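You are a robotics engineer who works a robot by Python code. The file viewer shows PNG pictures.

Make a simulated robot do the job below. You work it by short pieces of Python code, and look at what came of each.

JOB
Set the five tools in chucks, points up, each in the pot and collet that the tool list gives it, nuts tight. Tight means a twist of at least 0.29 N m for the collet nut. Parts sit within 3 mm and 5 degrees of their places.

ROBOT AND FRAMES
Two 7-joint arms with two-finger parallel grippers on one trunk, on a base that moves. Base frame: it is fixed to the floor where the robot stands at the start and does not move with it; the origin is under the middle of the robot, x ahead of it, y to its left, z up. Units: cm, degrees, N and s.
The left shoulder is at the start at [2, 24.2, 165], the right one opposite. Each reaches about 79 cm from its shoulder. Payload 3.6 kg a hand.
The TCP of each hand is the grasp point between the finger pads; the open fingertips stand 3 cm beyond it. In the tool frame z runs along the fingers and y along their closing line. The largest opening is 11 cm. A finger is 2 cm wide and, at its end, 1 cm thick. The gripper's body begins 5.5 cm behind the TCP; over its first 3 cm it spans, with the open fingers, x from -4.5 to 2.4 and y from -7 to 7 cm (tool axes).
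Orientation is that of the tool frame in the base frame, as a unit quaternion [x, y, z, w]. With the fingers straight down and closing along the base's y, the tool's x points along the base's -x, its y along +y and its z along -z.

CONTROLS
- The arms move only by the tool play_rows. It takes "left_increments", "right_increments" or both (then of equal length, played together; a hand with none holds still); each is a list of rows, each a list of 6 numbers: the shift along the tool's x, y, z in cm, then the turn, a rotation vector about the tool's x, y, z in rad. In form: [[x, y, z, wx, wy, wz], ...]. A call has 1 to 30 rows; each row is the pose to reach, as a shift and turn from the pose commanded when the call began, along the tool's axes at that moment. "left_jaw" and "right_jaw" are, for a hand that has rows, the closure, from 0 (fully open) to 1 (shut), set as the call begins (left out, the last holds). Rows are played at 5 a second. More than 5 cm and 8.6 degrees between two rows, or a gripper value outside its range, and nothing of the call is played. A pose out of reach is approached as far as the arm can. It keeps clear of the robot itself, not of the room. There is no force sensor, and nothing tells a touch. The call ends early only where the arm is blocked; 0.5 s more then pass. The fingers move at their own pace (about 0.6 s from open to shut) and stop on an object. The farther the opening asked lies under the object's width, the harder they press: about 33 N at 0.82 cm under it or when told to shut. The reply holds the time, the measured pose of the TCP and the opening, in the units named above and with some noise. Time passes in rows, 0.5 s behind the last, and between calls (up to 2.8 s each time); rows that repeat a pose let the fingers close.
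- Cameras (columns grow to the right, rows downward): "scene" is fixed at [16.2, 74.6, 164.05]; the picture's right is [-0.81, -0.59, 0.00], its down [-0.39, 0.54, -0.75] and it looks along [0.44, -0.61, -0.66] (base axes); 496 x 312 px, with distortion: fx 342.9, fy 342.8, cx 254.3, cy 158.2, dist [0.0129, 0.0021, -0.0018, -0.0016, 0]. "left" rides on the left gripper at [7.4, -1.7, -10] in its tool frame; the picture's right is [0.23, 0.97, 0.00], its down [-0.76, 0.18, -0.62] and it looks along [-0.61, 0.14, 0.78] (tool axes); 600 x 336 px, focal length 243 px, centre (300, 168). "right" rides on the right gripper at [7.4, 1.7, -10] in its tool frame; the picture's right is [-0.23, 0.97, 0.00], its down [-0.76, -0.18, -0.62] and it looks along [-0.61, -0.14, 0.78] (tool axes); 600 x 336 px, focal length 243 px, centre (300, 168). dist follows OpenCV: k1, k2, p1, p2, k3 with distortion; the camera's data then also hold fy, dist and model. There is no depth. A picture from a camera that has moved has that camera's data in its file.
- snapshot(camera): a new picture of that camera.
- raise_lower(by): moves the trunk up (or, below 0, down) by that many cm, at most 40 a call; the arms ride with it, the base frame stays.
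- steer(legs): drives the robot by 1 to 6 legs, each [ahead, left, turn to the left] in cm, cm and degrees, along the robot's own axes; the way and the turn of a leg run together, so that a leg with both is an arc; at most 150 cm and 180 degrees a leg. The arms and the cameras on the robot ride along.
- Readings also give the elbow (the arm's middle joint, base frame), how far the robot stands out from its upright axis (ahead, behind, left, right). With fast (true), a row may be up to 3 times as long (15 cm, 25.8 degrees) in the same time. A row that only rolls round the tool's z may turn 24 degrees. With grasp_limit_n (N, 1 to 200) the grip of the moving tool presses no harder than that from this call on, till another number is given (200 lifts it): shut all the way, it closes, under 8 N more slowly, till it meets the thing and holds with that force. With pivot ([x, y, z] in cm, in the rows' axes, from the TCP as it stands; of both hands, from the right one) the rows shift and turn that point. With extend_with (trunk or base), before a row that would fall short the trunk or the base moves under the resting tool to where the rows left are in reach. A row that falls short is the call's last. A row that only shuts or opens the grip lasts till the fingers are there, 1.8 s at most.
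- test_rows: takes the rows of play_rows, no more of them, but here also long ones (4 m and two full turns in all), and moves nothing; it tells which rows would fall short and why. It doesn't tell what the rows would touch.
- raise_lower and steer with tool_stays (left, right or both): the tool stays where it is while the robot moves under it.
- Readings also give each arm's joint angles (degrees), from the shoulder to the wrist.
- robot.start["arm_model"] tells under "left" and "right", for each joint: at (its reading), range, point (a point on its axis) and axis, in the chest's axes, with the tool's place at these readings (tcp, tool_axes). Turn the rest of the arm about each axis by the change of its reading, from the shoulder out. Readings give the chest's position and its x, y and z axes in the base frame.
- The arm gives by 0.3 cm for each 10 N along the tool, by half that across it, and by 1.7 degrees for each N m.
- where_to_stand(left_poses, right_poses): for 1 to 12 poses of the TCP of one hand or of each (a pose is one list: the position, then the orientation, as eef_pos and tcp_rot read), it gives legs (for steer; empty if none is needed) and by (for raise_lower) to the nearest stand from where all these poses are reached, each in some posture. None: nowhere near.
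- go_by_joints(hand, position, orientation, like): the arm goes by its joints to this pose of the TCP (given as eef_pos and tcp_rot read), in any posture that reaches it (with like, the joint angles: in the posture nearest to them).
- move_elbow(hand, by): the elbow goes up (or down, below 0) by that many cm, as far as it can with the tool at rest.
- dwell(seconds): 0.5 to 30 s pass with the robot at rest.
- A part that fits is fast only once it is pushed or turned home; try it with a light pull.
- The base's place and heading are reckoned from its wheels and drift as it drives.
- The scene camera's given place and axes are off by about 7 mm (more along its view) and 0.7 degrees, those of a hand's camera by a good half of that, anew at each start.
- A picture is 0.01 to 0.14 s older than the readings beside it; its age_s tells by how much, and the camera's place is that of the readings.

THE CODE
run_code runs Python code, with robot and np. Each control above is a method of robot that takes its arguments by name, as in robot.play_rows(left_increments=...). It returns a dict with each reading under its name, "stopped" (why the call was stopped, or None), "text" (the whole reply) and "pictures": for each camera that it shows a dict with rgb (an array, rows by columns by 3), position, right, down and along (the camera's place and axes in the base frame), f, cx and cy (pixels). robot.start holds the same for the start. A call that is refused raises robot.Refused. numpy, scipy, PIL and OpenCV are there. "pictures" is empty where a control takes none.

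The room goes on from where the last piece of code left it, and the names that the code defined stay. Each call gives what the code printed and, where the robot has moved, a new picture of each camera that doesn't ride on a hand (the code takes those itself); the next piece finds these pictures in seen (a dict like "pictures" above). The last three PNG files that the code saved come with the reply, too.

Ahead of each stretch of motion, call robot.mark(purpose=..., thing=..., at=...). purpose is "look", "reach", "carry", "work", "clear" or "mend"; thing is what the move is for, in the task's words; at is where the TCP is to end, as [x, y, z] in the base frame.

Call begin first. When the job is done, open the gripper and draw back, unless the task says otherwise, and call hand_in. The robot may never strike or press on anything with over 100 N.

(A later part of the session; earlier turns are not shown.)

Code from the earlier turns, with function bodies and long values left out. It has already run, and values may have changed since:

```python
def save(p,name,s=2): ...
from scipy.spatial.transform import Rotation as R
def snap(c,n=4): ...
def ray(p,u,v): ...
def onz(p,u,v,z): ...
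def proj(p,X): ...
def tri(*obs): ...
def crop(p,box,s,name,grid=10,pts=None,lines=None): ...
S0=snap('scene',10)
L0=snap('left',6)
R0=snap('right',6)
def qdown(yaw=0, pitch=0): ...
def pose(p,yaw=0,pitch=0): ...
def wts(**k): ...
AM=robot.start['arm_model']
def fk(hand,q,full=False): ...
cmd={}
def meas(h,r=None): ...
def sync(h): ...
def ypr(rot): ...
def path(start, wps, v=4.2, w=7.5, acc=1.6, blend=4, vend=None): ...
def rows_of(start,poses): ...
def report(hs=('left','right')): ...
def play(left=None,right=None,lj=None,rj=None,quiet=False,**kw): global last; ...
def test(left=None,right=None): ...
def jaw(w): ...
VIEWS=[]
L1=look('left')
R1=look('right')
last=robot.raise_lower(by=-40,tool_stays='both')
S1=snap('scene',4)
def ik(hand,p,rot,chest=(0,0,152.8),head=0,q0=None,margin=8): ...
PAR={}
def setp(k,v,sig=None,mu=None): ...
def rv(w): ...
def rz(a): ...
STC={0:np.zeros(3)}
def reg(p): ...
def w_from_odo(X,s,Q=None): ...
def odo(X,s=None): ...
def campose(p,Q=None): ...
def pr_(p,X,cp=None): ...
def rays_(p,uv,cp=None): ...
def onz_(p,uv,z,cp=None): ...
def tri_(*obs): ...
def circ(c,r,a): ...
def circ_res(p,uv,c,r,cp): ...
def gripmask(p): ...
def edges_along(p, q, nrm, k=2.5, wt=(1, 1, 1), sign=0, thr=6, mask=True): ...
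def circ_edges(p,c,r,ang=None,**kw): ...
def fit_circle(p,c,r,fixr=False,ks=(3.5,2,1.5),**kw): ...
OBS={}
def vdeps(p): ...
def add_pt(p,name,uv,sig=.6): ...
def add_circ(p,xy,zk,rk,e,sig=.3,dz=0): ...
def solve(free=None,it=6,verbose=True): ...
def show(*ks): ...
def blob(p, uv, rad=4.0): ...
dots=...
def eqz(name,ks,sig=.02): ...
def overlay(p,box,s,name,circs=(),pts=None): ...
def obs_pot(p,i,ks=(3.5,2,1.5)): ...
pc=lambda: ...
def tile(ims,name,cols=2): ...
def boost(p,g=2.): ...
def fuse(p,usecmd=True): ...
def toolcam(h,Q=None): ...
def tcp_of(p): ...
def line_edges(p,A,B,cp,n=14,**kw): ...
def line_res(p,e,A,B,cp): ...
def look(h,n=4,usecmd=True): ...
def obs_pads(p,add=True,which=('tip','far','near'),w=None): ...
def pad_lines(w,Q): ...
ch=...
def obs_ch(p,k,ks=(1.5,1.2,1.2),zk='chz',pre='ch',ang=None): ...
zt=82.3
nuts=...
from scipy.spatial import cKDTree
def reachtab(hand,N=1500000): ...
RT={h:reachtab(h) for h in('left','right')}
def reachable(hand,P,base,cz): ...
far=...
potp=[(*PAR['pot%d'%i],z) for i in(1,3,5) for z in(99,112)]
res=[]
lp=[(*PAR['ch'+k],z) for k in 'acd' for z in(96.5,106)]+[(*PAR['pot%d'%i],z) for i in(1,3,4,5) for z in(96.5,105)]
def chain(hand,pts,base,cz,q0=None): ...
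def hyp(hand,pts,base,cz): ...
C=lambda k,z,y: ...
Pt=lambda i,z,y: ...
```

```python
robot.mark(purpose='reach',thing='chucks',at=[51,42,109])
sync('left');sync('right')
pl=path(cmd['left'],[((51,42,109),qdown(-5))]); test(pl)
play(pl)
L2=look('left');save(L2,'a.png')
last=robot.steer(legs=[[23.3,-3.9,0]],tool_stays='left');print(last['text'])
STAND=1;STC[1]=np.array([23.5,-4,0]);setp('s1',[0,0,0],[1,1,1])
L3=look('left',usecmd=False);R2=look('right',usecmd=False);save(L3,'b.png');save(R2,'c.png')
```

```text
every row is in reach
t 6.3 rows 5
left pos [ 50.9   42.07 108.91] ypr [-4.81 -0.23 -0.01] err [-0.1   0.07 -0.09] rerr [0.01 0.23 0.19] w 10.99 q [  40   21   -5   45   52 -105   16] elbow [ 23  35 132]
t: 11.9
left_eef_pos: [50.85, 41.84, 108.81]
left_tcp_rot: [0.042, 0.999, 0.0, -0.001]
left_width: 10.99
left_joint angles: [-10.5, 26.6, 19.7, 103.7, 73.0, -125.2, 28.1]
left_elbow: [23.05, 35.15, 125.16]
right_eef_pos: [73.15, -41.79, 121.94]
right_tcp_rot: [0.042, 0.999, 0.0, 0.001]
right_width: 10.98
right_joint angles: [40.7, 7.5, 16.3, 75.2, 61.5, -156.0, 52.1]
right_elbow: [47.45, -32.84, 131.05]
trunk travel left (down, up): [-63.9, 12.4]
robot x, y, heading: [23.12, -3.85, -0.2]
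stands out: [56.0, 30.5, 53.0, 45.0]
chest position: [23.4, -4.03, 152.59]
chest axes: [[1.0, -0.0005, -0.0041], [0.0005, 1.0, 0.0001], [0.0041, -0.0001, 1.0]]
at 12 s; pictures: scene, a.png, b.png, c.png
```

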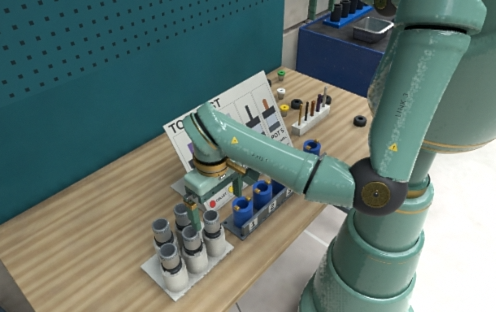

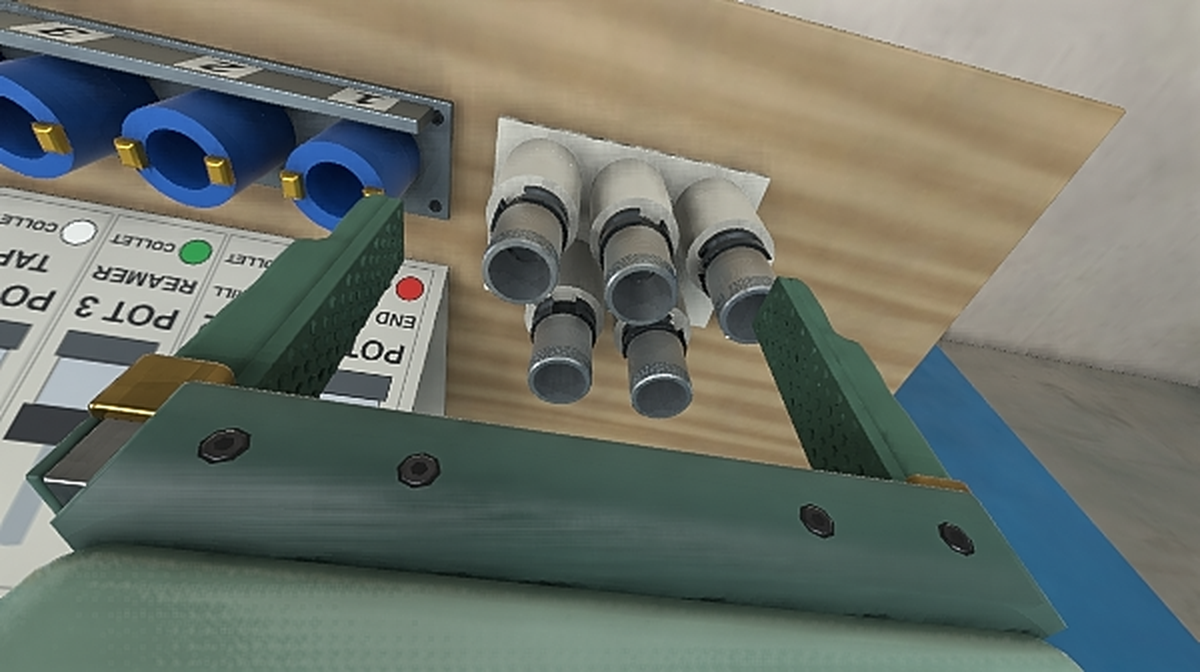

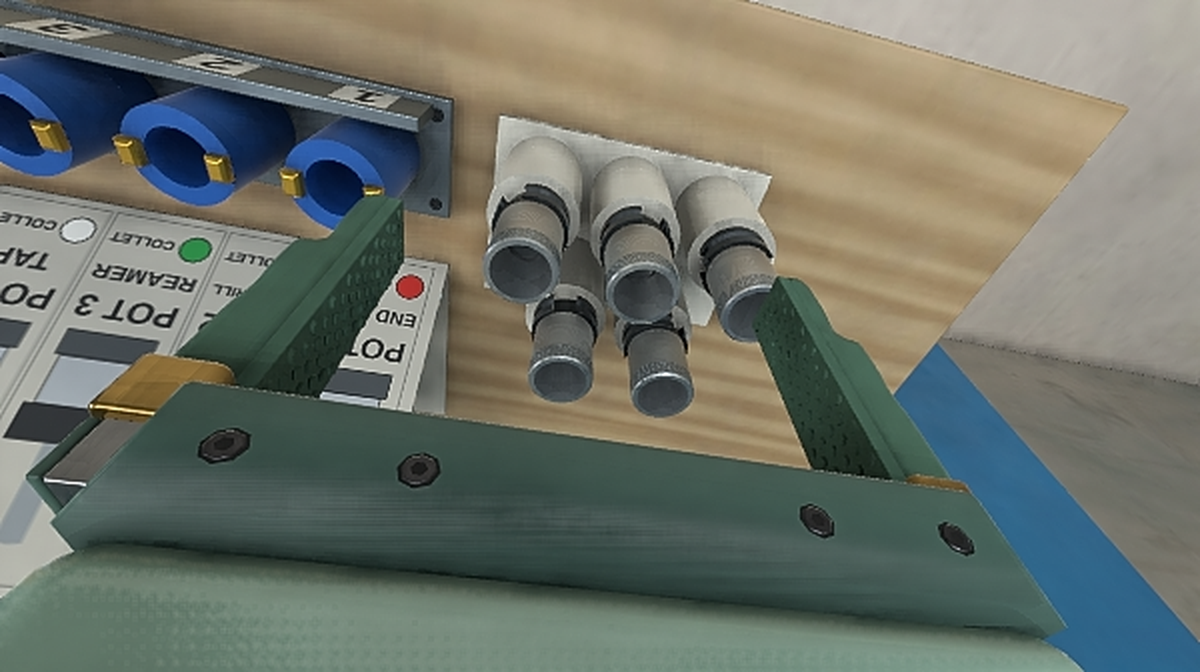

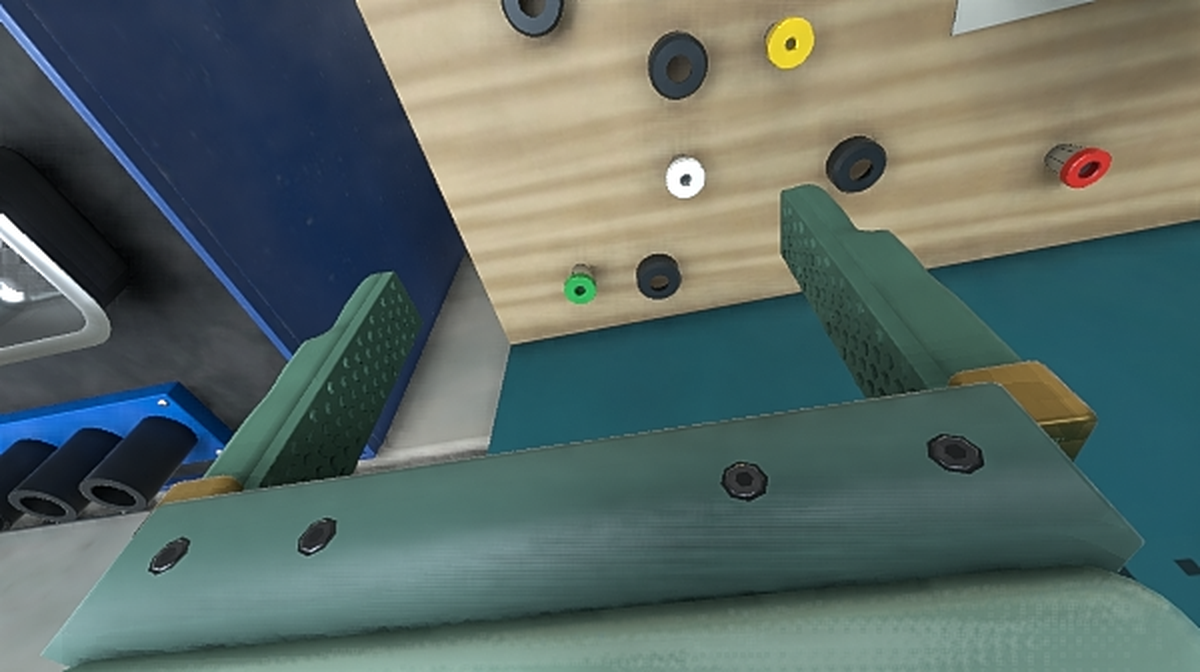

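```python
def obs_dots(p):
    for k in dots:
        uv=pr_(p,PAR[k])[0];H,W=p['rgb'].shape[:2]
        if 'mask' not in p: p['mask']=gripmask(p)
        o,M=campose(p);d=(PAR[k]-o)@M[:,2]
        if d<5 or k=='dwht': continue
        rad=1.0*243/d*1.15
        if not(rad*2+4<uv[0]<W-rad*2-4 and rad*2+4<uv[1]<H-rad*2-4): continue
        x,y=uv.round().astype(int);r=int(rad+1)
        if k!='dgrn' and p['mask'][y-r:y+r+1,x-r:x+r+1].any(): continue
        col=p['rgb'][y,x].astype(int)
        ok={'dred':col[0]>col[1]+60,'dyel':col[0]>col[2]+70,'dgrn':col[1]>col[0]+60 and col[1]>col[2]+40,'dblu':col[2]>col[0]+70 and col[0]>30}[k]
        if not ok: continue
        b=blob(p,uv,rad)
        if np.linalg.norm(b-uv)<4: add_pt(p,k,b,.3);print(p['id'],k,b-uv,end='; ')
    print()
for p in (L2,L3):
    obs_dots(p)
    for i in (2,3): obs_pot(p,i)
solve()
for p in (L2,L3):
    for k in 'bcde': obs_ch(p,k)
for p,l in ((L2,dict(screwA=(217.2,102.6),screwB=(218.4,58.6))),(L3,dict(screwA=(217.7,101.7),screwB=(218.8,57.6)))):
    for k,uv in l.items(): add_pt(p,k,uv,.7)
for k,uv in dict(yeltop=(395.3,21.6),whitetop=(342.7,89.3),grntop=(289.6,145)).items(): add_pt(R2,k,uv,.6)
solve();show('s1','cam_left','cam_right','potz','pot1','pot5','chz','chri',*['ch'+k for k in ch],'yeltop','whitetop','grntop','blutop')
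red=onz_(R2,(544,84),PAR['yeltop'][2]);print('red',red)
print('board top R',tri_((S0,(263,69.5)),(R1,(548,205.5))),'foot',onz_(R2,(476,17.5),82.5),onz_(R1,(447,130),82.5),'back edge',onz_(R2,(255,172),82.3),onz_(R2,(599,110),82.3))
for uv,b in (((162.5,125.5),onz_(L2,(223.5,133),82.6)),((263,69.5),onz_(R1,(458,48),82.6))):
    o,d=rays_(S0,uv);d=d[0]; nrm=np.array([np.sin(np.radians(4.6)),np.cos(np.radians(4.6)),0]); t=(b-o)@nrm/(d@nrm); print(b,o+t*d)
crop(L3,(230,50,400,215),8,'a.png');crop(R2,(240,0,580,170),4,'b.png')
```

```text
4 dgrn [-0.45  0.54]; 
4 2 [56.12 18.48 90.21] 1.743 37 0.13
4 3 [55.43  9.92 90.21] 1.744 22 0.12
5 dgrn [-1.23 -0.81]; 
5 2 [55.92 18.42 90.21] 1.741 38 0.14
5 3 [55.26  9.88 90.21] 1.722 21 0.13
rms 0.31 worst [(1.1, (2, 'chd', 'chri')), (0.8, (2, 'che', 'chri')), (0.7, (-2, 'blutop')), (0.7, (1, 'blockd')), (0.6, (-1, 'drillbase'))]
4 b [57.63 45.51 96.82] 1.632 41 0.13
4 c [57.1  38.92 96.82] 1.632 47 0.17
4 d [65.27 48.28 96.82] 1.632 37 0.64
4 e [64.61 41.65 96.82] 1.632 27 0.18
5 b [57.67 45.52 96.82] 1.632 40 0.18
5 c [57.13 38.93 96.82] 1.632 48 0.18
5 d [65.29 48.28 96.82] 1.632 36 0.61
5 e [64.58 41.62 96.82] 1.632 27 0.24
rms 0.35 worst [(1.1, (4, 'chd', 'chri')), (1.0, (5, 'chd', 'chri')), (1.0, (2, 'chd', 'chri')), (0.9, (2, 'che', 'chri')), (0.7, (1, 'blockd'))]
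  s1 [0.086, 0.129, -0.085] +- [0.062, 0.064, 0.065]
  cam_left [0.507, 0.038, 0.508, 0.173, 0.047, 0.094] +- [0.111, 0.055, 0.045, 0.015, 0.056, 0.182]
  cam_right [-0.12, 0.289, -0.185, 0.37, -0.008, 0.597] +- [0.109, 0.066, 0.044, 0.019, 0.055, 0.176]
  potz [90.239] +- [0.182]
  pot1 [56.68, 27.09] +- [0.111, 0.037]
  pot5 [53.942, -7.177] +- [0.111, 0.047]
  chz [96.739] +- [0.204]
  chri [1.637] +- [0.008]
  cha [58.165, 52.096] +- [0.13, 0.061]
  chb [57.654, 45.513] +- [0.125, 0.042]
  chc [57.117, 38.902] +- [0.123, 0.034]
  chd [65.274, 48.273] +- [0.15, 0.053]
  che [64.612, 41.626] +- [0.147, 0.037]
  yeltop [77.143, -26.38, 86.159] +- [0.16, 0.097, 0.221]
  whitetop [85.543, -36.635, 86.158] +- [0.173, 0.1, 0.22]
  grntop [94.415, -50.392, 86.158] +- [0.217, 0.138, 0.221]
  blutop [46.906, -52.123, 86.158] +- [0.132, 0.128, 0.221]
red [96.1  -0.41 86.16]
board top R [ 76.89 -10.78 109.23] foot [ 81.64 -11.93  82.5 ] [ 80.49 -11.52  82.5 ] back edge [101.99 -62.77  82.3 ] [108.87  16.08  82.3 ]
[65.81 31.41 82.6 ] [ 81.15  30.17 108.49]
[ 62.52 -10.66  82.6 ] [ 77.73 -11.89 108.62]
at 12 s; pictures: a.png, b.png
```

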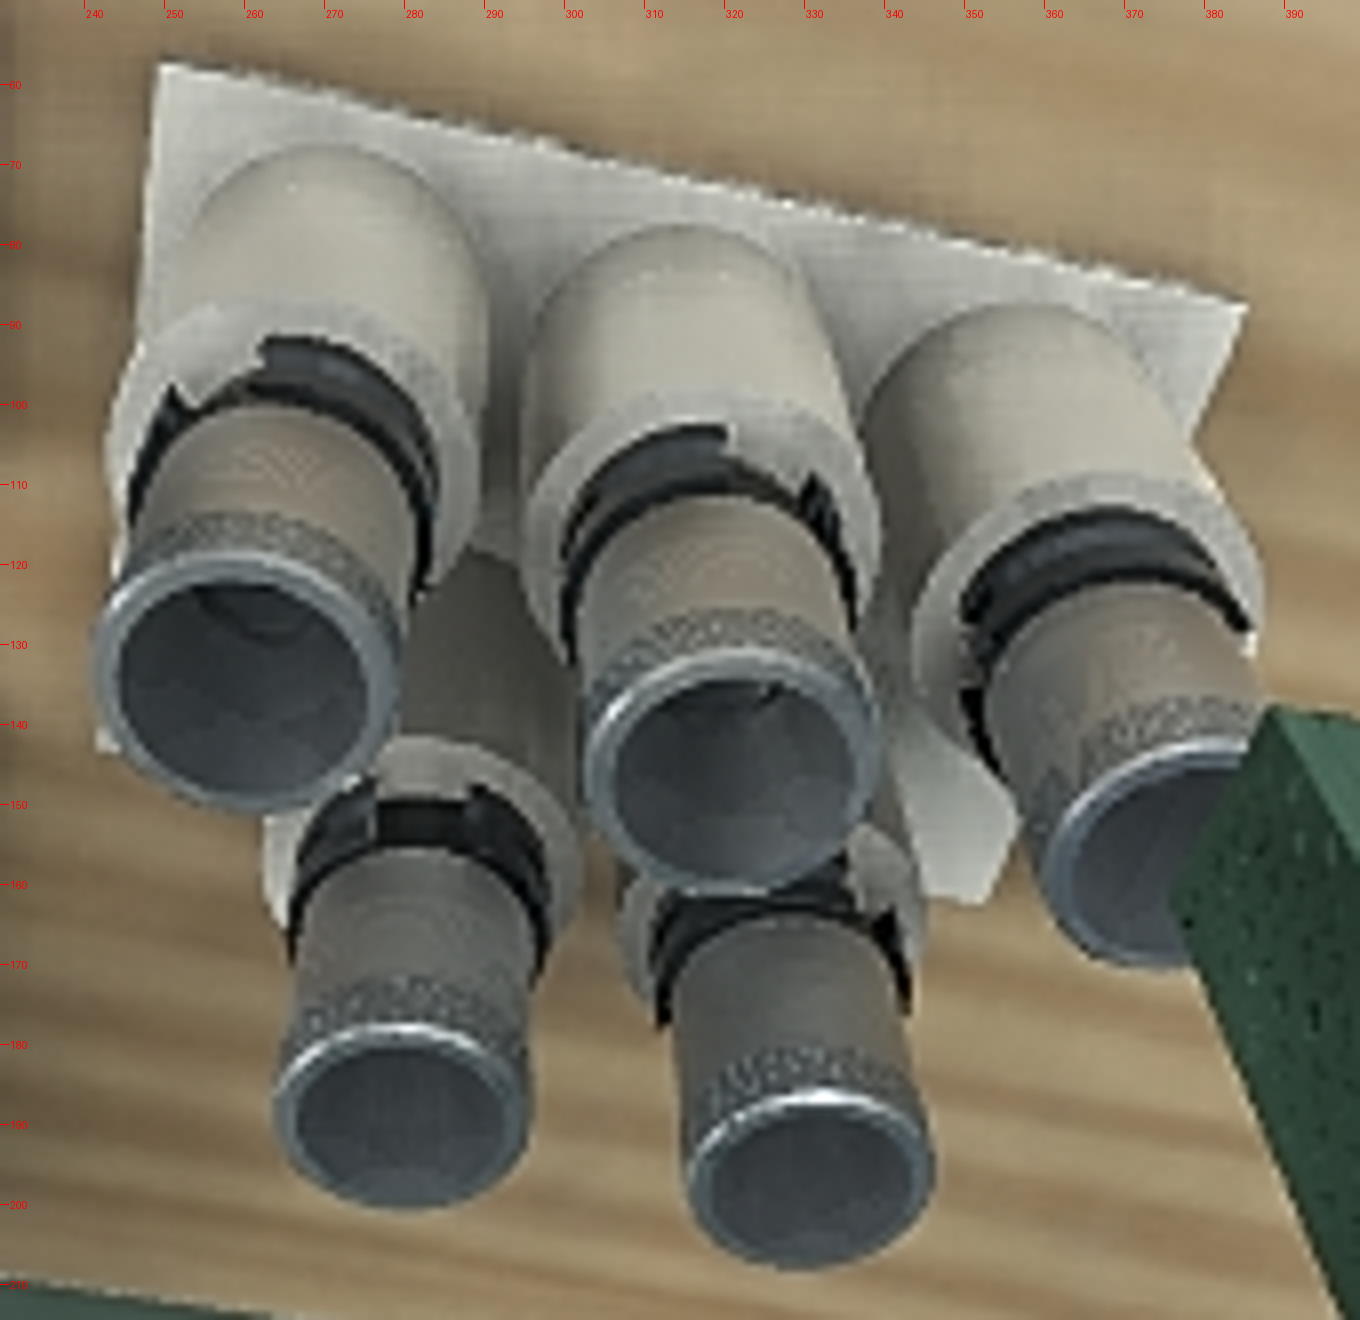

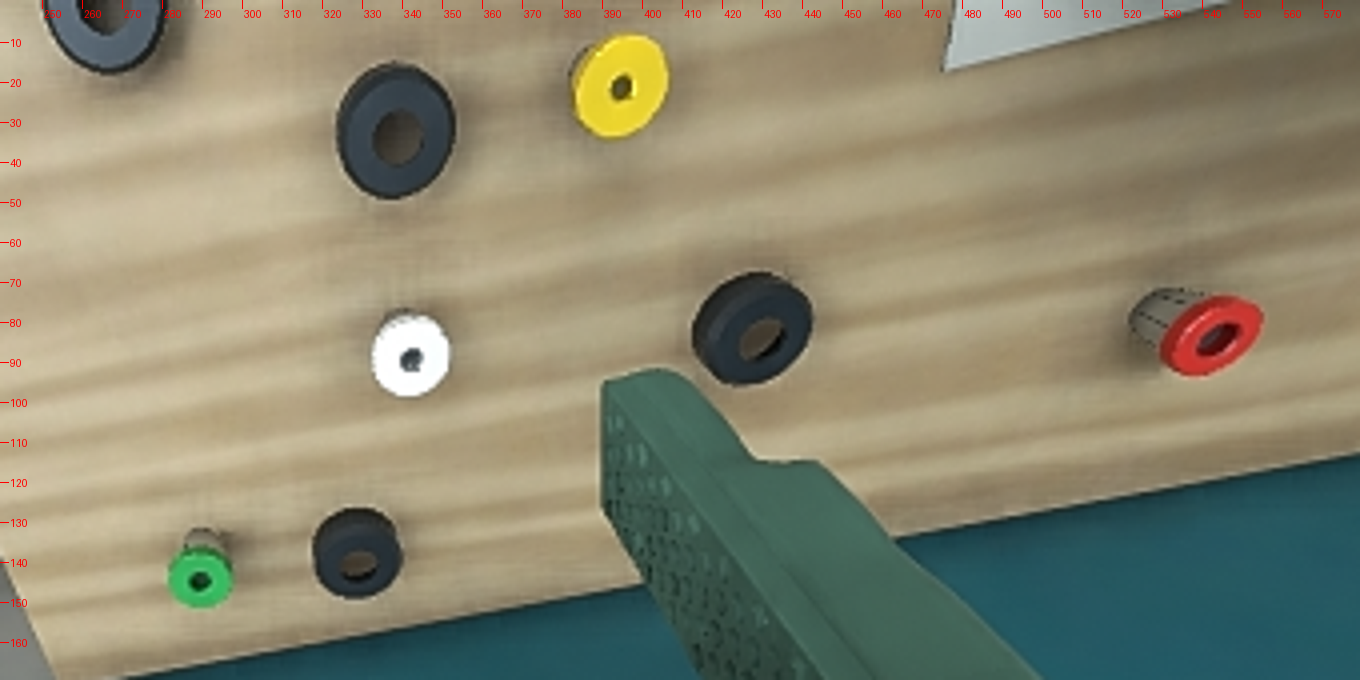

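```python
for p in (L1,L2,L3):
    for k in 'de': OBS.pop((p['id'],'ch'+k,'chri'),None)
    OBS.pop((p['id'],'cha','chri'),None)
# refit d,e,a on the near/side arcs where the bore is dark against the rim
for p in (L1,L2,L3):
    for k in 'de': obs_ch(p,k,ang=np.arange(70,291,5))
obs_ch(L1,'a',ang=np.arange(80,300,5))
solve(); show('chz',*['ch'+k for k in ch])
def on_cyl(p,uv,c,r):
    o,d=rays_(p,uv);d=d[0];a=d[:2]@d[:2];b=2*(o[:2]-c)@d[:2];cc=(o[:2]-c)@(o[:2]-c)-r*r
    t=(-b-np.sqrt(max(b*b-4*a*cc,0)))/(2*a);X=o+t*d;return X,np.degrees(np.arctan2(X[1]-c[1],X[0]-c[0]))%360
cor={'c':[(262.5,91.8),(251,97.5)],'b':[(320,102.3),(331,108.5)],'e':[(276,145.8),(288,147.5)],'d':[(335,155),(341,163.3)],'a':[(349.7,124.5),(350,135.5)]}
for k,l in cor.items():
    o=[]
    for uv in l:
        X=onz_(L3,uv,90.3)[:2]-PAR['ch'+k];o+=[np.linalg.norm(X),np.degrees(np.arctan2(X[1],X[0]))%360]
    print(k,np.round(o,2),(o[1]+o[3])/2)
def flange(c,ang,zb):
    L=[]
    for z in (zb,zb+1.6):
        for s in (0,180): L.append(circ([*c,z],2.3,np.arange(ang+s+20,ang+s+161,5)))
    return L
sl={'c':197,'b':149,'e':177,'d':133,'a':250}
crop(L3,(230,50,400,215),8,'a.png',lines=[pr_(L3,l) for k in sl for l in flange(PAR['ch'+k],sl[k],90.3)])
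crop(L3,(0,40,240,125),6,'b.png',lines=[pr_(L3,np.array([[*(PAR['pot%d'%i]+(rz(-4.6)@[x,s*y,0])[:2]),z] for x,y in((-.55,1.8),(.55,1.8),(.55,2.8),(-.55,2.8),(-.55,1.8))])) for i in(1,2,3) for s in(-1,1) for z in (90.24,91.3)])
```

```text
2 d [64.93 48.16 96.74] 1.637 43 0.33
2 e [64.36 41.56 96.74] 1.637 45 0.38
4 d [65.11 48.19 96.74] 1.637 22 0.17
4 e [64.6  41.63 96.74] 1.637 30 0.16
5 d [65.09 48.21 96.74] 1.637 23 0.23
5 e [64.57 41.61 96.74] 1.637 32 0.2
2 a [58.06 52.01 96.74] 1.637 44 0.42
rms 0.31 worst [(0.8, (2, 'che', 'chri')), (0.8, (-2, 'blutop')), (0.7, (1, 'blockd')), (0.7, (2, 'cha', 'chri')), (0.6, (2, 'chd', 'chri'))]
  chz [96.891] +- [0.204]
  cha [58.085, 52.036] +- [0.131, 0.061]
  chb [57.624, 45.488] +- [0.126, 0.042]
  chc [57.092, 38.9] +- [0.124, 0.034]
  chd [65.019, 48.169] +- [0.149, 0.052]
  che [64.487, 41.597] +- [0.147, 0.037]
c [  2.22 194.79   2.29 236.89] 215.8401846239197
b [  2.3  182.13   2.21 139.55] 160.83918339599154
e [  2.35 207.2    2.12 163.28] 185.24350340152824
d [  2.34 158.61   2.23 111.95] 135.27708760443943
a [  2.22 262.89   2.18 307.75] 285.3210771625383
at 12 s; pictures: a.png, b.png
```

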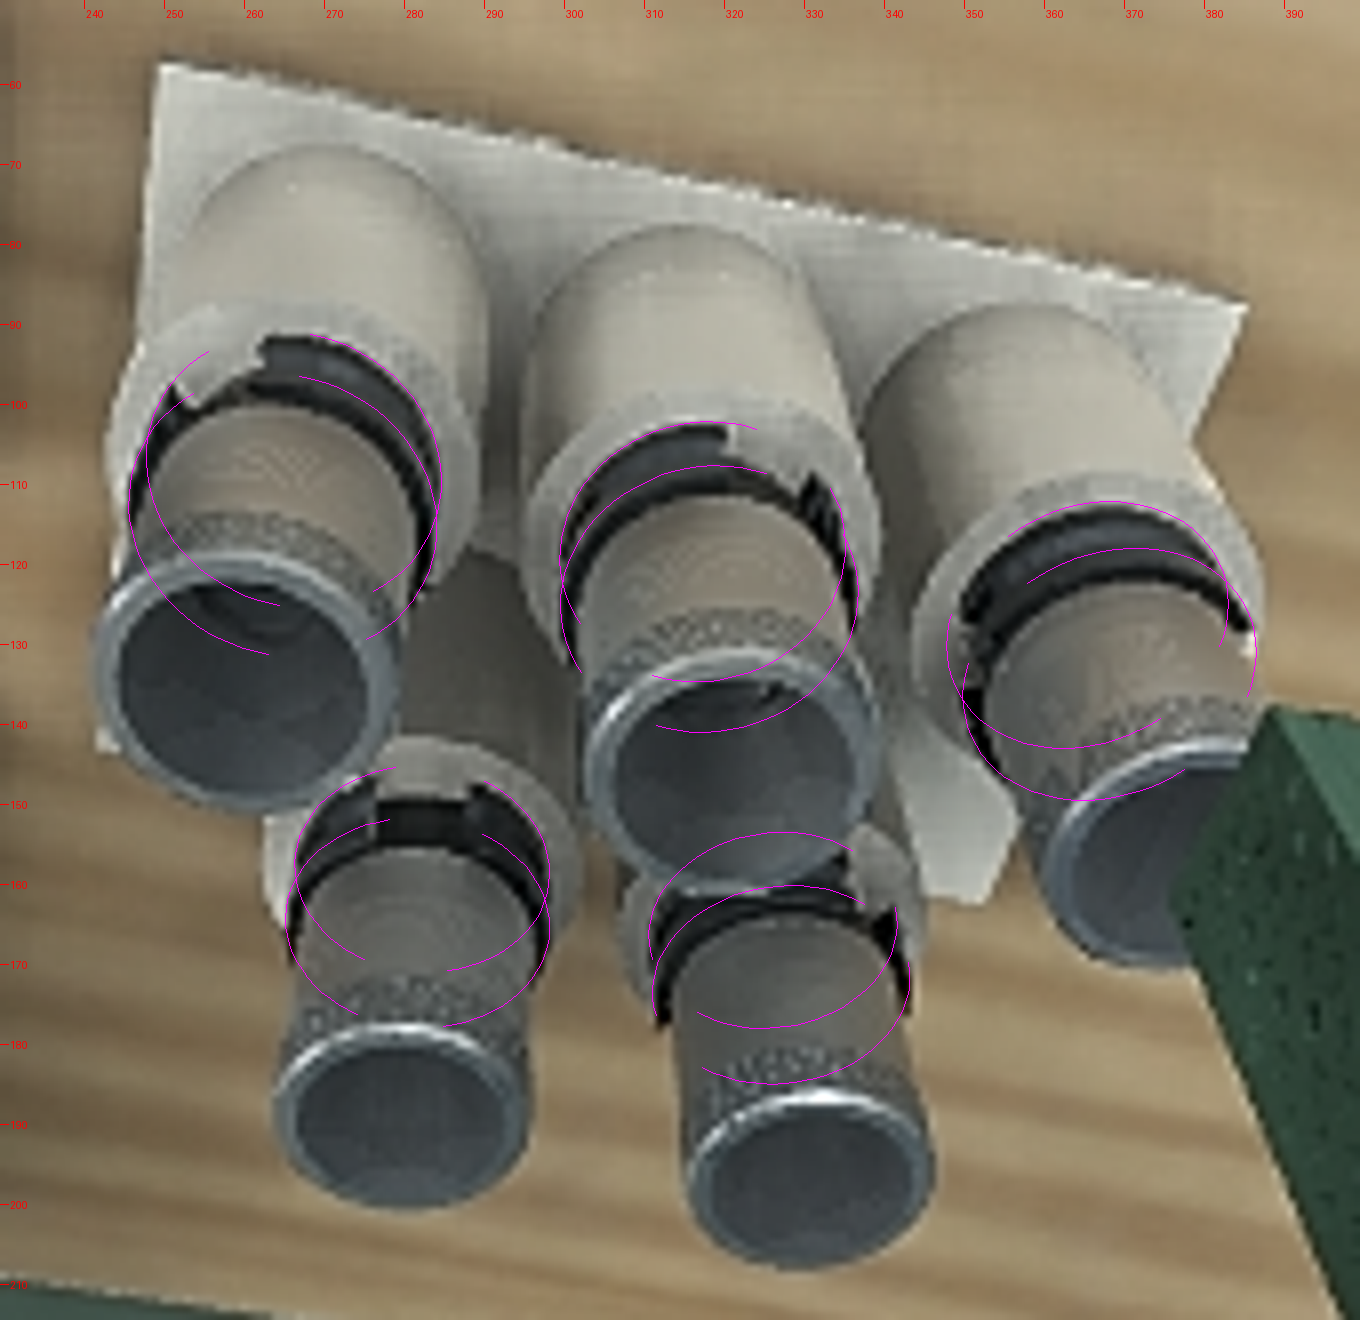

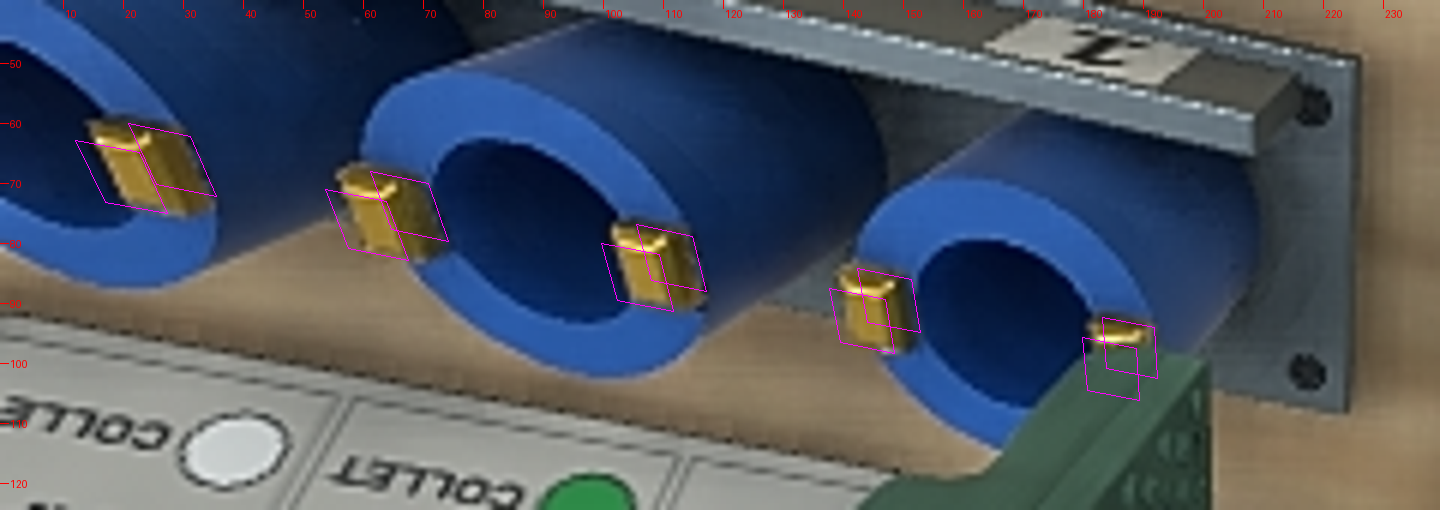

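```python
SLOT={'c':215.8,'b':160.8,'e':185.2,'d':135.3,'a':105.3}
def W(p,yaw=0,pitch=0,v=None):
    a=(odo(np.array(p,float)),qdown(yaw-(PAR['s%d'%STAND][2] if STAND else 0),pitch)); return a+((v,) if v else ())
def mark(purpose,thing,p): robot.mark(purpose=purpose,thing=thing,at=[round(float(x),1) for x in p])
tgt=W([*PAR['chc'],102.5],SLOT['c']-180)
mark('reach','chuck for pot 5',tgt[0])
last=robot.raise_lower(by=-8,tool_stays='left');print(last['text'])
sync('left');sync('right')
pl=path(cmd['left'],[tgt]);test(pl)
play(pl,lj=jaw(5.4))
L4=look('left');save(L4,'a.png')
```

```text
t: 13.8
left_eef_pos: [50.84, 41.85, 108.82]
left_tcp_rot: [0.043, 0.999, 0.001, -0.001]
left_width: 10.99
left_joint angles: [-11.7, 36.9, 20.9, 114.8, 96.4, -141.4, 49.6]
left_elbow: [23.12, 39.87, 120.23]
right_eef_pos: [73.22, -41.8, 114.05]
right_tcp_rot: [0.042, 0.999, 0.001, 0.001]
right_width: 10.98
right_joint angles: [49.3, -8.2, 41.1, 76.2, 18.0, -140.8, 20.0]
right_elbow: [50.49, -25.22, 125.63]
trunk travel left (down, up): [-55.9, 20.4]
robot x, y, heading: [23.11, -3.85, -0.2]
stands out: [54.9, 30.5, 53.0, 45.0]
chest position: [23.66, -3.91, 144.64]
chest axes: [[0.9999, -0.0004, -0.0132], [0.0004, 1.0, 0.0], [0.0132, 0.0, 0.9999]]
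every row is in reach
t 15.8 rows 8
left pos [ 56.86  38.82 102.49] ypr [35.75 -0.14 -0.44] err [-0.06 -0.   -0.01] rerr [-0.44 -0.14 -0.13] w 5.43 q [   0   30    9  100   77 -129   79] elbow [ 28  36 118]
at 16 s; pictures: scene, a.png
```

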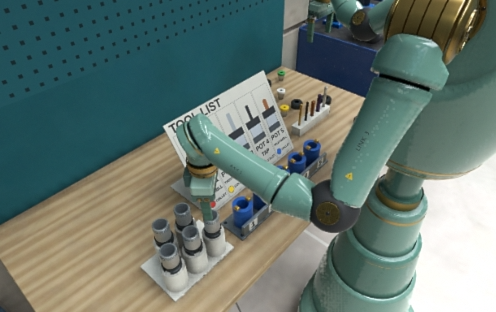

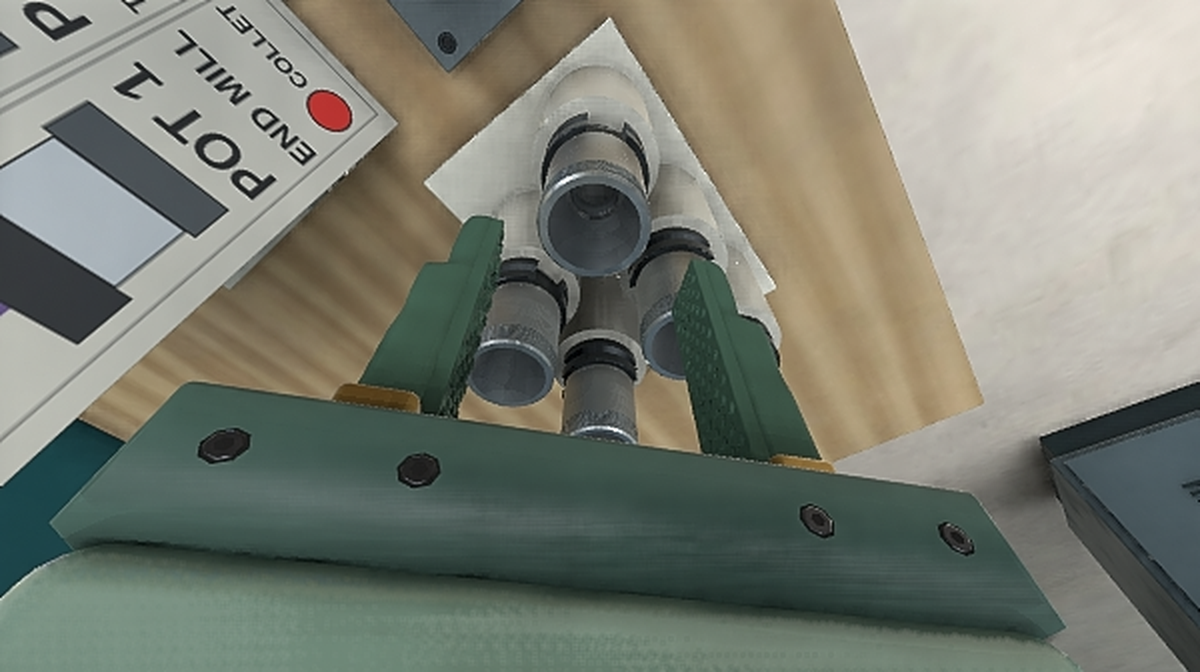

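```python
print(last['pictures'].keys())
def dd(p):
    c=p['cmd'];print(p['id'],p['hand'],'cam',p['camtcp'][0]-c[0],np.degrees((p['camtcp'][1]*c[1].inv()).as_rotvec()),'read',p['raw'][2][0]-c[0],np.degrees((p['raw'][2][1]*c[1].inv()).as_rotvec()))
for p in VIEWS[2:]: dd(p)
fuse(L4,False)
e=obs_ch(L4,'c',ks=(3,2,1.5));e2=obs_ch(L4,'e',ks=(2,1.5),ang=np.arange(100,330,5))
obs_dots(L4);ep=obs_pads(L4)
add_pt(L4,'screwA',(223.3,21),.7)
solve();show('cam_left','padgap','pad','s1','v%d'%L4['id'],'chz','potz','chc')
c=PAR['chc'];z=PAR['chz'][0]
crop(L4,(225,30,365,170),9,'a.png',pts=np.vstack([e,e2,ep]),lines=[pr_(L4,l) for l in flange(c,SLOT['c'],90.4)]+[pr_(L4,circ([*c,z],2.0,np.arange(0,361,5)))])
```

```text
dict_keys([])
2 left cam [0.04 0.12 0.04] [0.06 0.11 0.16] read [0.04 0.13 0.01] [0.   0.11 0.19]
3 right cam [-0.12 -0.04  0.08] [-0.07 -0.22  0.18] read [ 0.05 -0.04 -0.03] [-0.   -0.11  0.19]
4 left cam [ 0.14  0.04 -0.15] [0.07 0.19 0.14] read [-0.1   0.07 -0.09] [0.01 0.23 0.19]
5 left cam [ 0.03 -0.07 -0.16] [0.05 0.05 0.2 ] read [-0.15 -0.16 -0.19] [0.   0.11 0.19]
6 right cam [23.05 -4.02 -0.15] [ 0.06 -0.12 -0.2 ] read [23.04 -3.84 -0.16] [0. 0. 0.]
7 left cam [ 0.1   0.08 -0.08] [-0.34 -0.05  0.08] read [-0.06 -0.   -0.01] [-0.44 -0.14 -0.13]
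7 c [57.1  38.89 96.89] 1.621 44 0.13
7 e [64.53 41.58 96.89] 1.621 34 0.13
7 dred [-0.17 -0.44]; 
7 (-1, 'tip') 11 0.67; 7 (-1, 'far') 10 0.89; 7 (-1, 'near') 2 1.54; 7 (1, 'tip') 12 -0.25; 7 (1, 'far') 2 1.19; 7 (1, 'near') 12 -0.26; 
rms 2.05 worst [(12.9, (7, 'pad', (-1, 'far'))), (11.8, (7, 'pad', (-1, 'tip'))), (10.4, (7, 'pad', (1, 'near'))), (10.0, (7, 'pad', (1, 'tip'))), (2.4, (-1, 'dred'))]
  cam_left [-0.256, 0.094, 0.39, 0.186, 0.246, -3.217] +- [0.097, 0.054, 0.044, 0.017, 0.053, 0.09]
  padgap [1.382] +- [0.027]
  pad [1.194, 3.163] +- [0.008, 0.076]
  s1 [-0.031, 0.551, -0.138] +- [0.058, 0.057, 0.062]
  v7 [0.115, 0.056, 0.044, -0.122, 0.4, -0.037] +- [0.058, 0.057, 0.055, 0.033, 0.032, 0.033]
  chz [99.178] +- [0.109]
  potz [93.313] +- [0.111]
  chc [55.886, 38.632] +- [0.062, 0.031]
at 16 s; pictures: a.png
```

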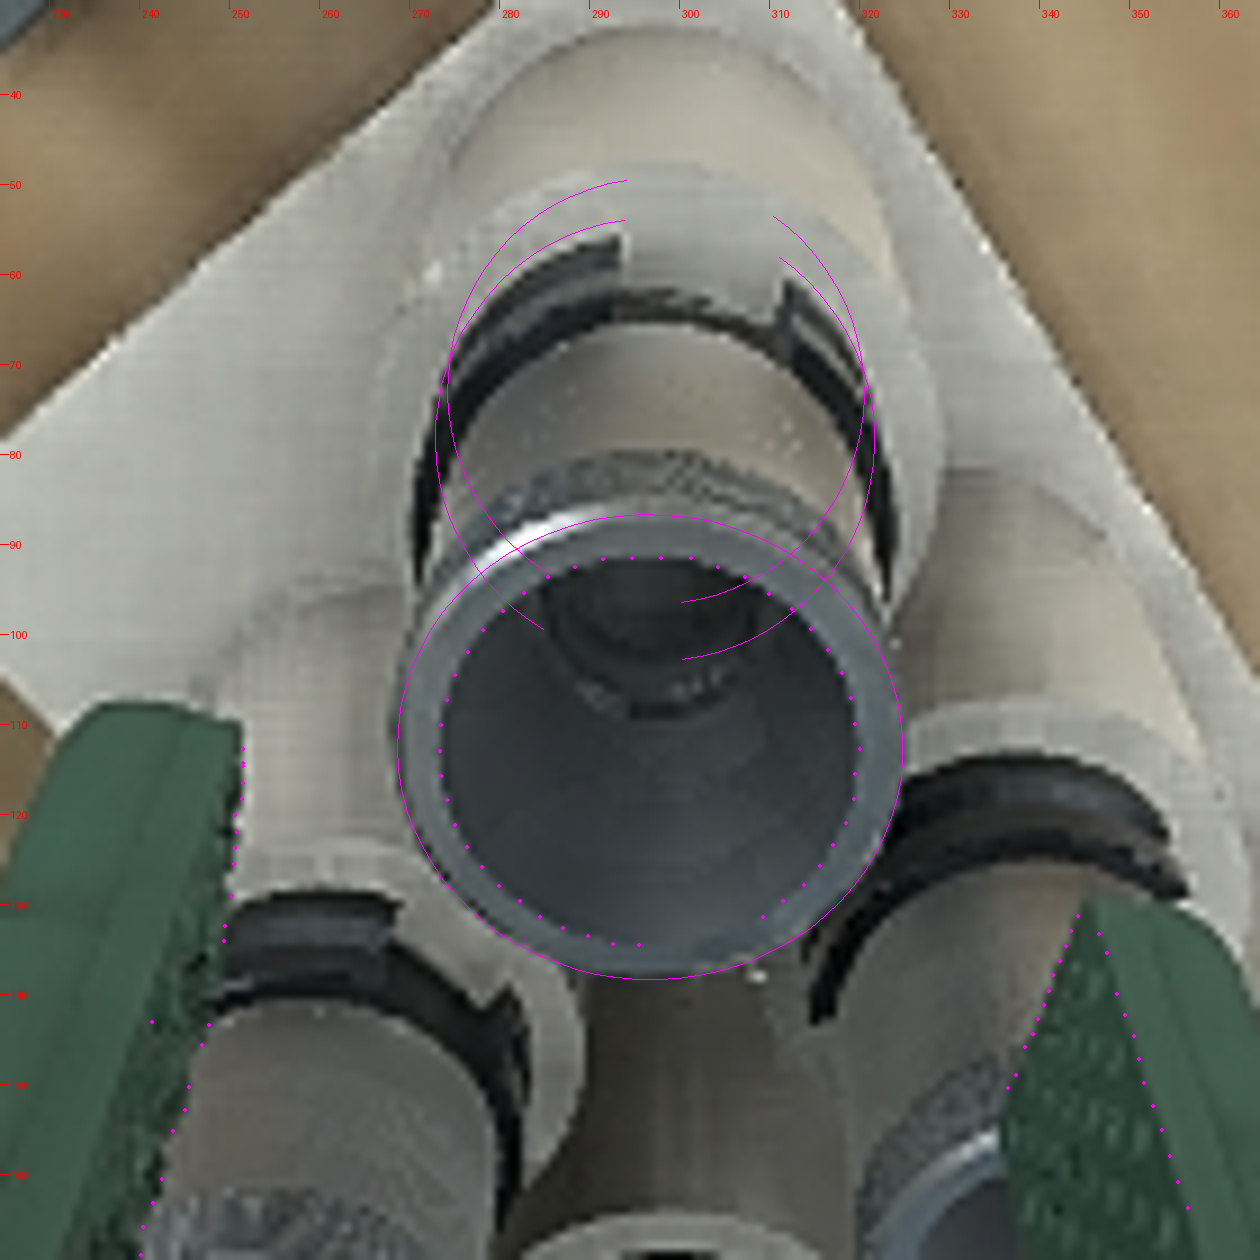

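```python
for k in list(OBS):
    if len(k)==3 and k[1]=='pad' and 'padgap' not in OBS[k][0]: OBS[k][0].append('padgap')
def obs_pads(p,add=True,which=('tip','far','near'),w=None):
    h=p['hand'];w=w or p['w'];pts=[np.zeros((0,2))]
    for k,(A,B) in pad_lines(w,PAR).items():
        if k[1] not in which: continue
        e=line_edges(p,A,B,toolcam(h),k=2,wt=None,mask=False,thr=8)
        if len(e)<8: continue
        r=line_res(p,e,A,B,toolcam(h));e=e[np.abs(r-np.median(r))<.5];pts.append(e);print(p['id'],k,len(e),round(np.median(r),2),end='; ')
        if add and len(e)>=8: OBS[(p['id'],'pad',k)]=(['cam_'+h,'pad','padgap'],lambda Q,e=e,k=k:line_res(p,e,*pad_lines(w,Q)[k],toolcam(h,Q))/.8)
    print();return np.vstack(pts)
solve(it=20);show('cam_left','cam_right','padgap','pad','s1','v%d'%L4['id'],'chz','potz','chc','pot1','pot5','chri')
c=PAR['chc'];z=PAR['chz'][0]
def slot_angle(p,c,uvs,r=2.28):
    # corners of the slot at the flange's lower edge: find the height at which both lie on the flange's radius
    best=None
    for zz in np.arange(80,112,.02):
        X=onz_(p,np.array(uvs),zz)[:,:2]-c;e=abs(np.linalg.norm(X,axis=1).mean()-r)
        a=np.degrees(np.arctan2(X[:,1],X[:,0]))%360
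        o,_=campose(p);facing=(X.mean(0)@(o[:2]-c))>0
        if facing and (best is None or e<best[0]): best=(e,zz,a,np.linalg.norm(X,axis=1),np.linalg.norm(X[0]-X[1]))
    return best
print(slot_angle(L4,c,[(293.4,55.4),(311.8,60.3)]))
crop(L4,(225,30,365,170),9,'a.png',lines=[pr_(L4,l) for l in flange(c,SLOT['c'],90.4)]+[pr_(L4,circ([*c,z],2.0,np.arange(0,361,5)))])
```

```text
rms 0.31 worst [(0.8, (2, 'che', 'chri')), (0.8, (-2, 'blutop')), (0.7, (1, 'blockd')), (0.7, (2, 'cha', 'chri')), (0.6, (2, 'chd', 'chri'))]
  cam_left [0.348, 0.018, 0.481, 0.174, 0.007, 0.177] +- [0.096, 0.052, 0.043, 0.014, 0.052, 0.071]
  cam_right [-0.249, 0.3, -0.165, 0.366, -0.042, 0.678] +- [0.099, 0.063, 0.043, 0.017, 0.051, 0.07]
  padgap [0.052] +- [0.014]
  pad [0.97, 2.965] +- [0.006, 0.075]
  s1 [0.136, 0.096, -0.054] +- [0.058, 0.057, 0.062]
  v7 [-0.012, -0.006, 0.025, 0.005, -0.011, -0.009] +- [0.057, 0.057, 0.055, 0.033, 0.032, 0.033]
  chz [96.781] +- [0.102]
  potz [90.195] +- [0.1]
  chc [57.154, 38.91] +- [0.059, 0.031]
  pot1 [56.799, 27.095] +- [0.058, 0.036]
  pot5 [54.061, -7.183] +- [0.061, 0.045]
  chri [1.618] +- [0.006]
(np.float64(0.0005431443299643846), np.float64(90.29999999999795), array([236.44, 194.98]), array([2.3 , 2.26]), np.float64(1.614865737814338))
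at 16 s; pictures: a.png
```

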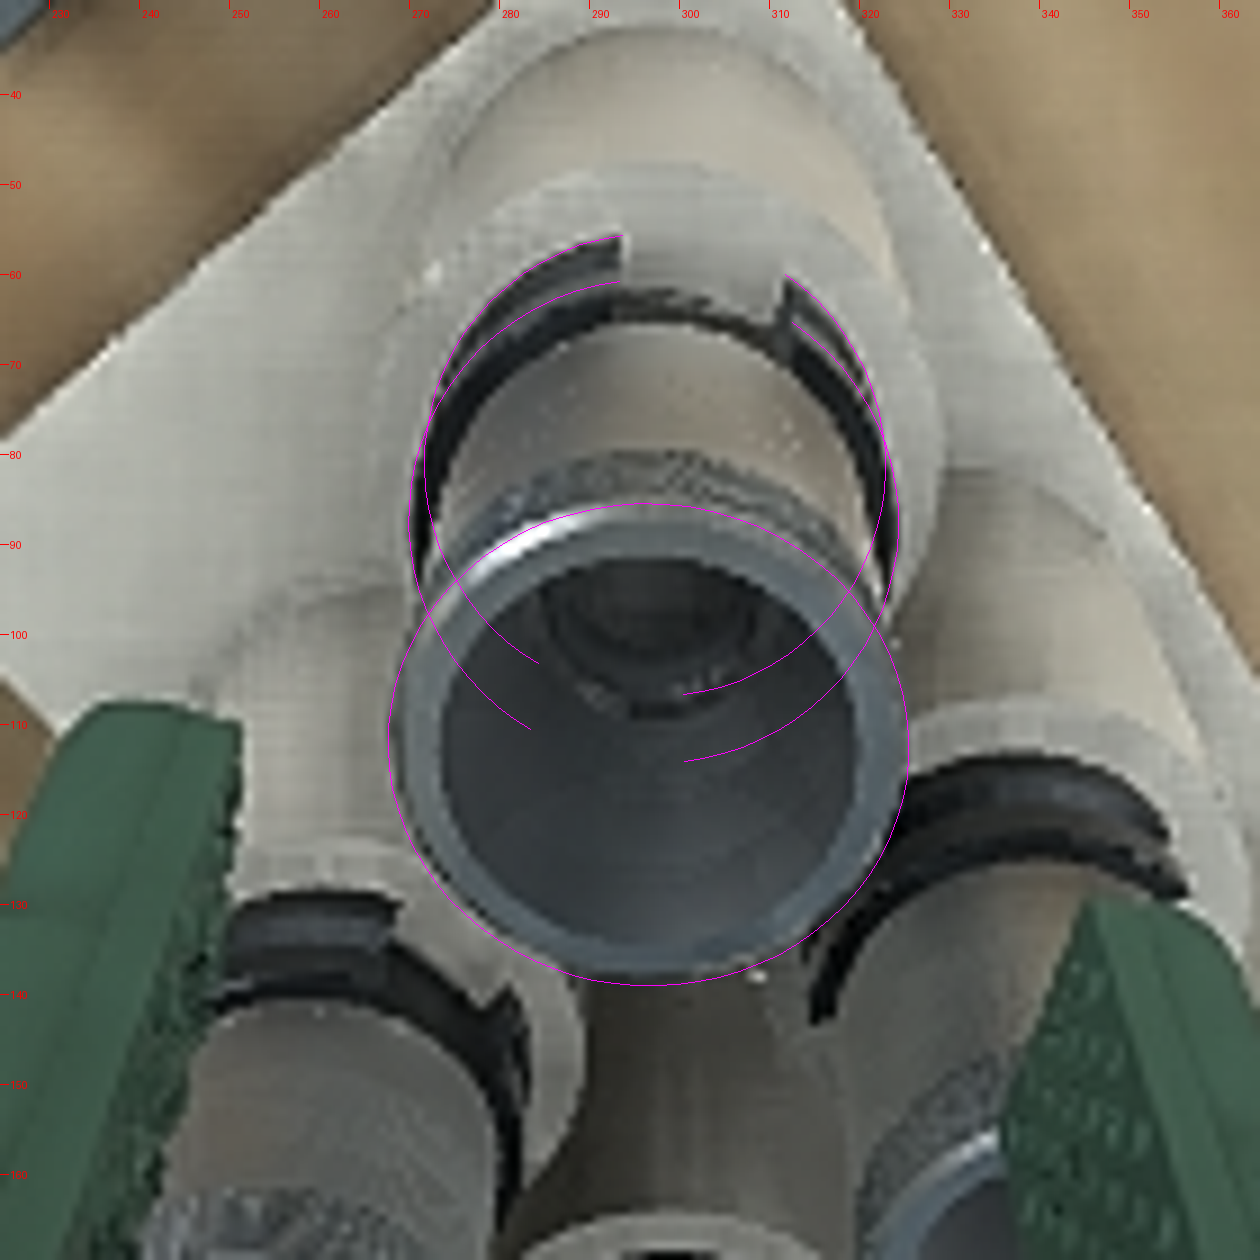

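```python
def resync(p):
    P,Rm=tcp_of(p);h=p['hand'];a=PAR['s%d'%STAND][2] if STAND else 0
    cmd[h]=(odo(P),R.from_euler('z',-a,degrees=True)*Rm)
def go(h,wps,j=None,check=False,quiet=False,limit=None,**kw):
    pp=path(cmd[h],wps,**kw)
    if check:
        x=pp if len(pp)<=30 else [pp[i] for i in np.linspace(0,len(pp)-1,30).round().astype(int)]
        t=robot.test_rows(**{h+'_increments':rows_of(cmd[h],x)})['text']
        if 'every row' not in t: raise RuntimeError(t)
    a={h:pp,h[0]+'j':j,'quiet':quiet}
    if limit: a['grasp_limit_n']=limit
    r=play(**a)
    if r['stopped']: raise RuntimeError('stopped')
    return r
def grip(h,j,limit=None):
    a={h:[cmd[h]],h[0]+'j':j}
    if limit: a['grasp_limit_n']=limit
    return play(**a)
KEY=85.43
resync(L4)
t=W([*PAR['chc'],96.5],35.7);mark('reach','chuck for pot 5',t[0])
go('left',[t+(2.5,)]);grip('left',1)
G1=look('left',usecmd=False);save(G1,'a.png')
t=W([*PAR['pot5'],105.8],KEY-180);mark('carry','chuck for pot 5',W([*PAR['pot5'],96.5])[0])
go('left',[W([*PAR['chc'],107.3],35.7,v=3),t],blend=2,check=True)
L5=look('left',usecmd=False);save(L5,'b.png');dd(L5)
```

```text
t 17.0 rows 4
left pos [57.06 39.08 96.65] ypr [35.75  0.18  0.18] err [0.08 0.23 0.15] rerr [ 0.25 -0.04 -0.01] w 5.43 q [   0   28    6   90   64 -113   67] elbow [ 28  35 117]
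t 18.0 rows 1
left pos [57.17 39.01 96.67] ypr [35.75  0.29  0.15] err [0.19 0.16 0.17] rerr [ 0.29 -0.15 -0.01] w 3.99 q [   0   28    6   90   64 -113   68] elbow [ 28  35 117]
t 23.4 rows 24
left pos [ 53.97  -7.36 105.59] ypr [-94.46  -0.24  -0.09] err [ 0.04 -0.11 -0.21] rerr [0.25 0.07 0.06] w 3.97 q [  31    1  -63   97   82 -139   27] elbow [ 42  18 118]
9 left cam [ 0.05 -0.09 -0.24] [0.32 0.08 0.08] read [ 0.04 -0.11 -0.21] [0.25 0.07 0.06]
at 23 s; pictures: scene, a.png, b.png
```

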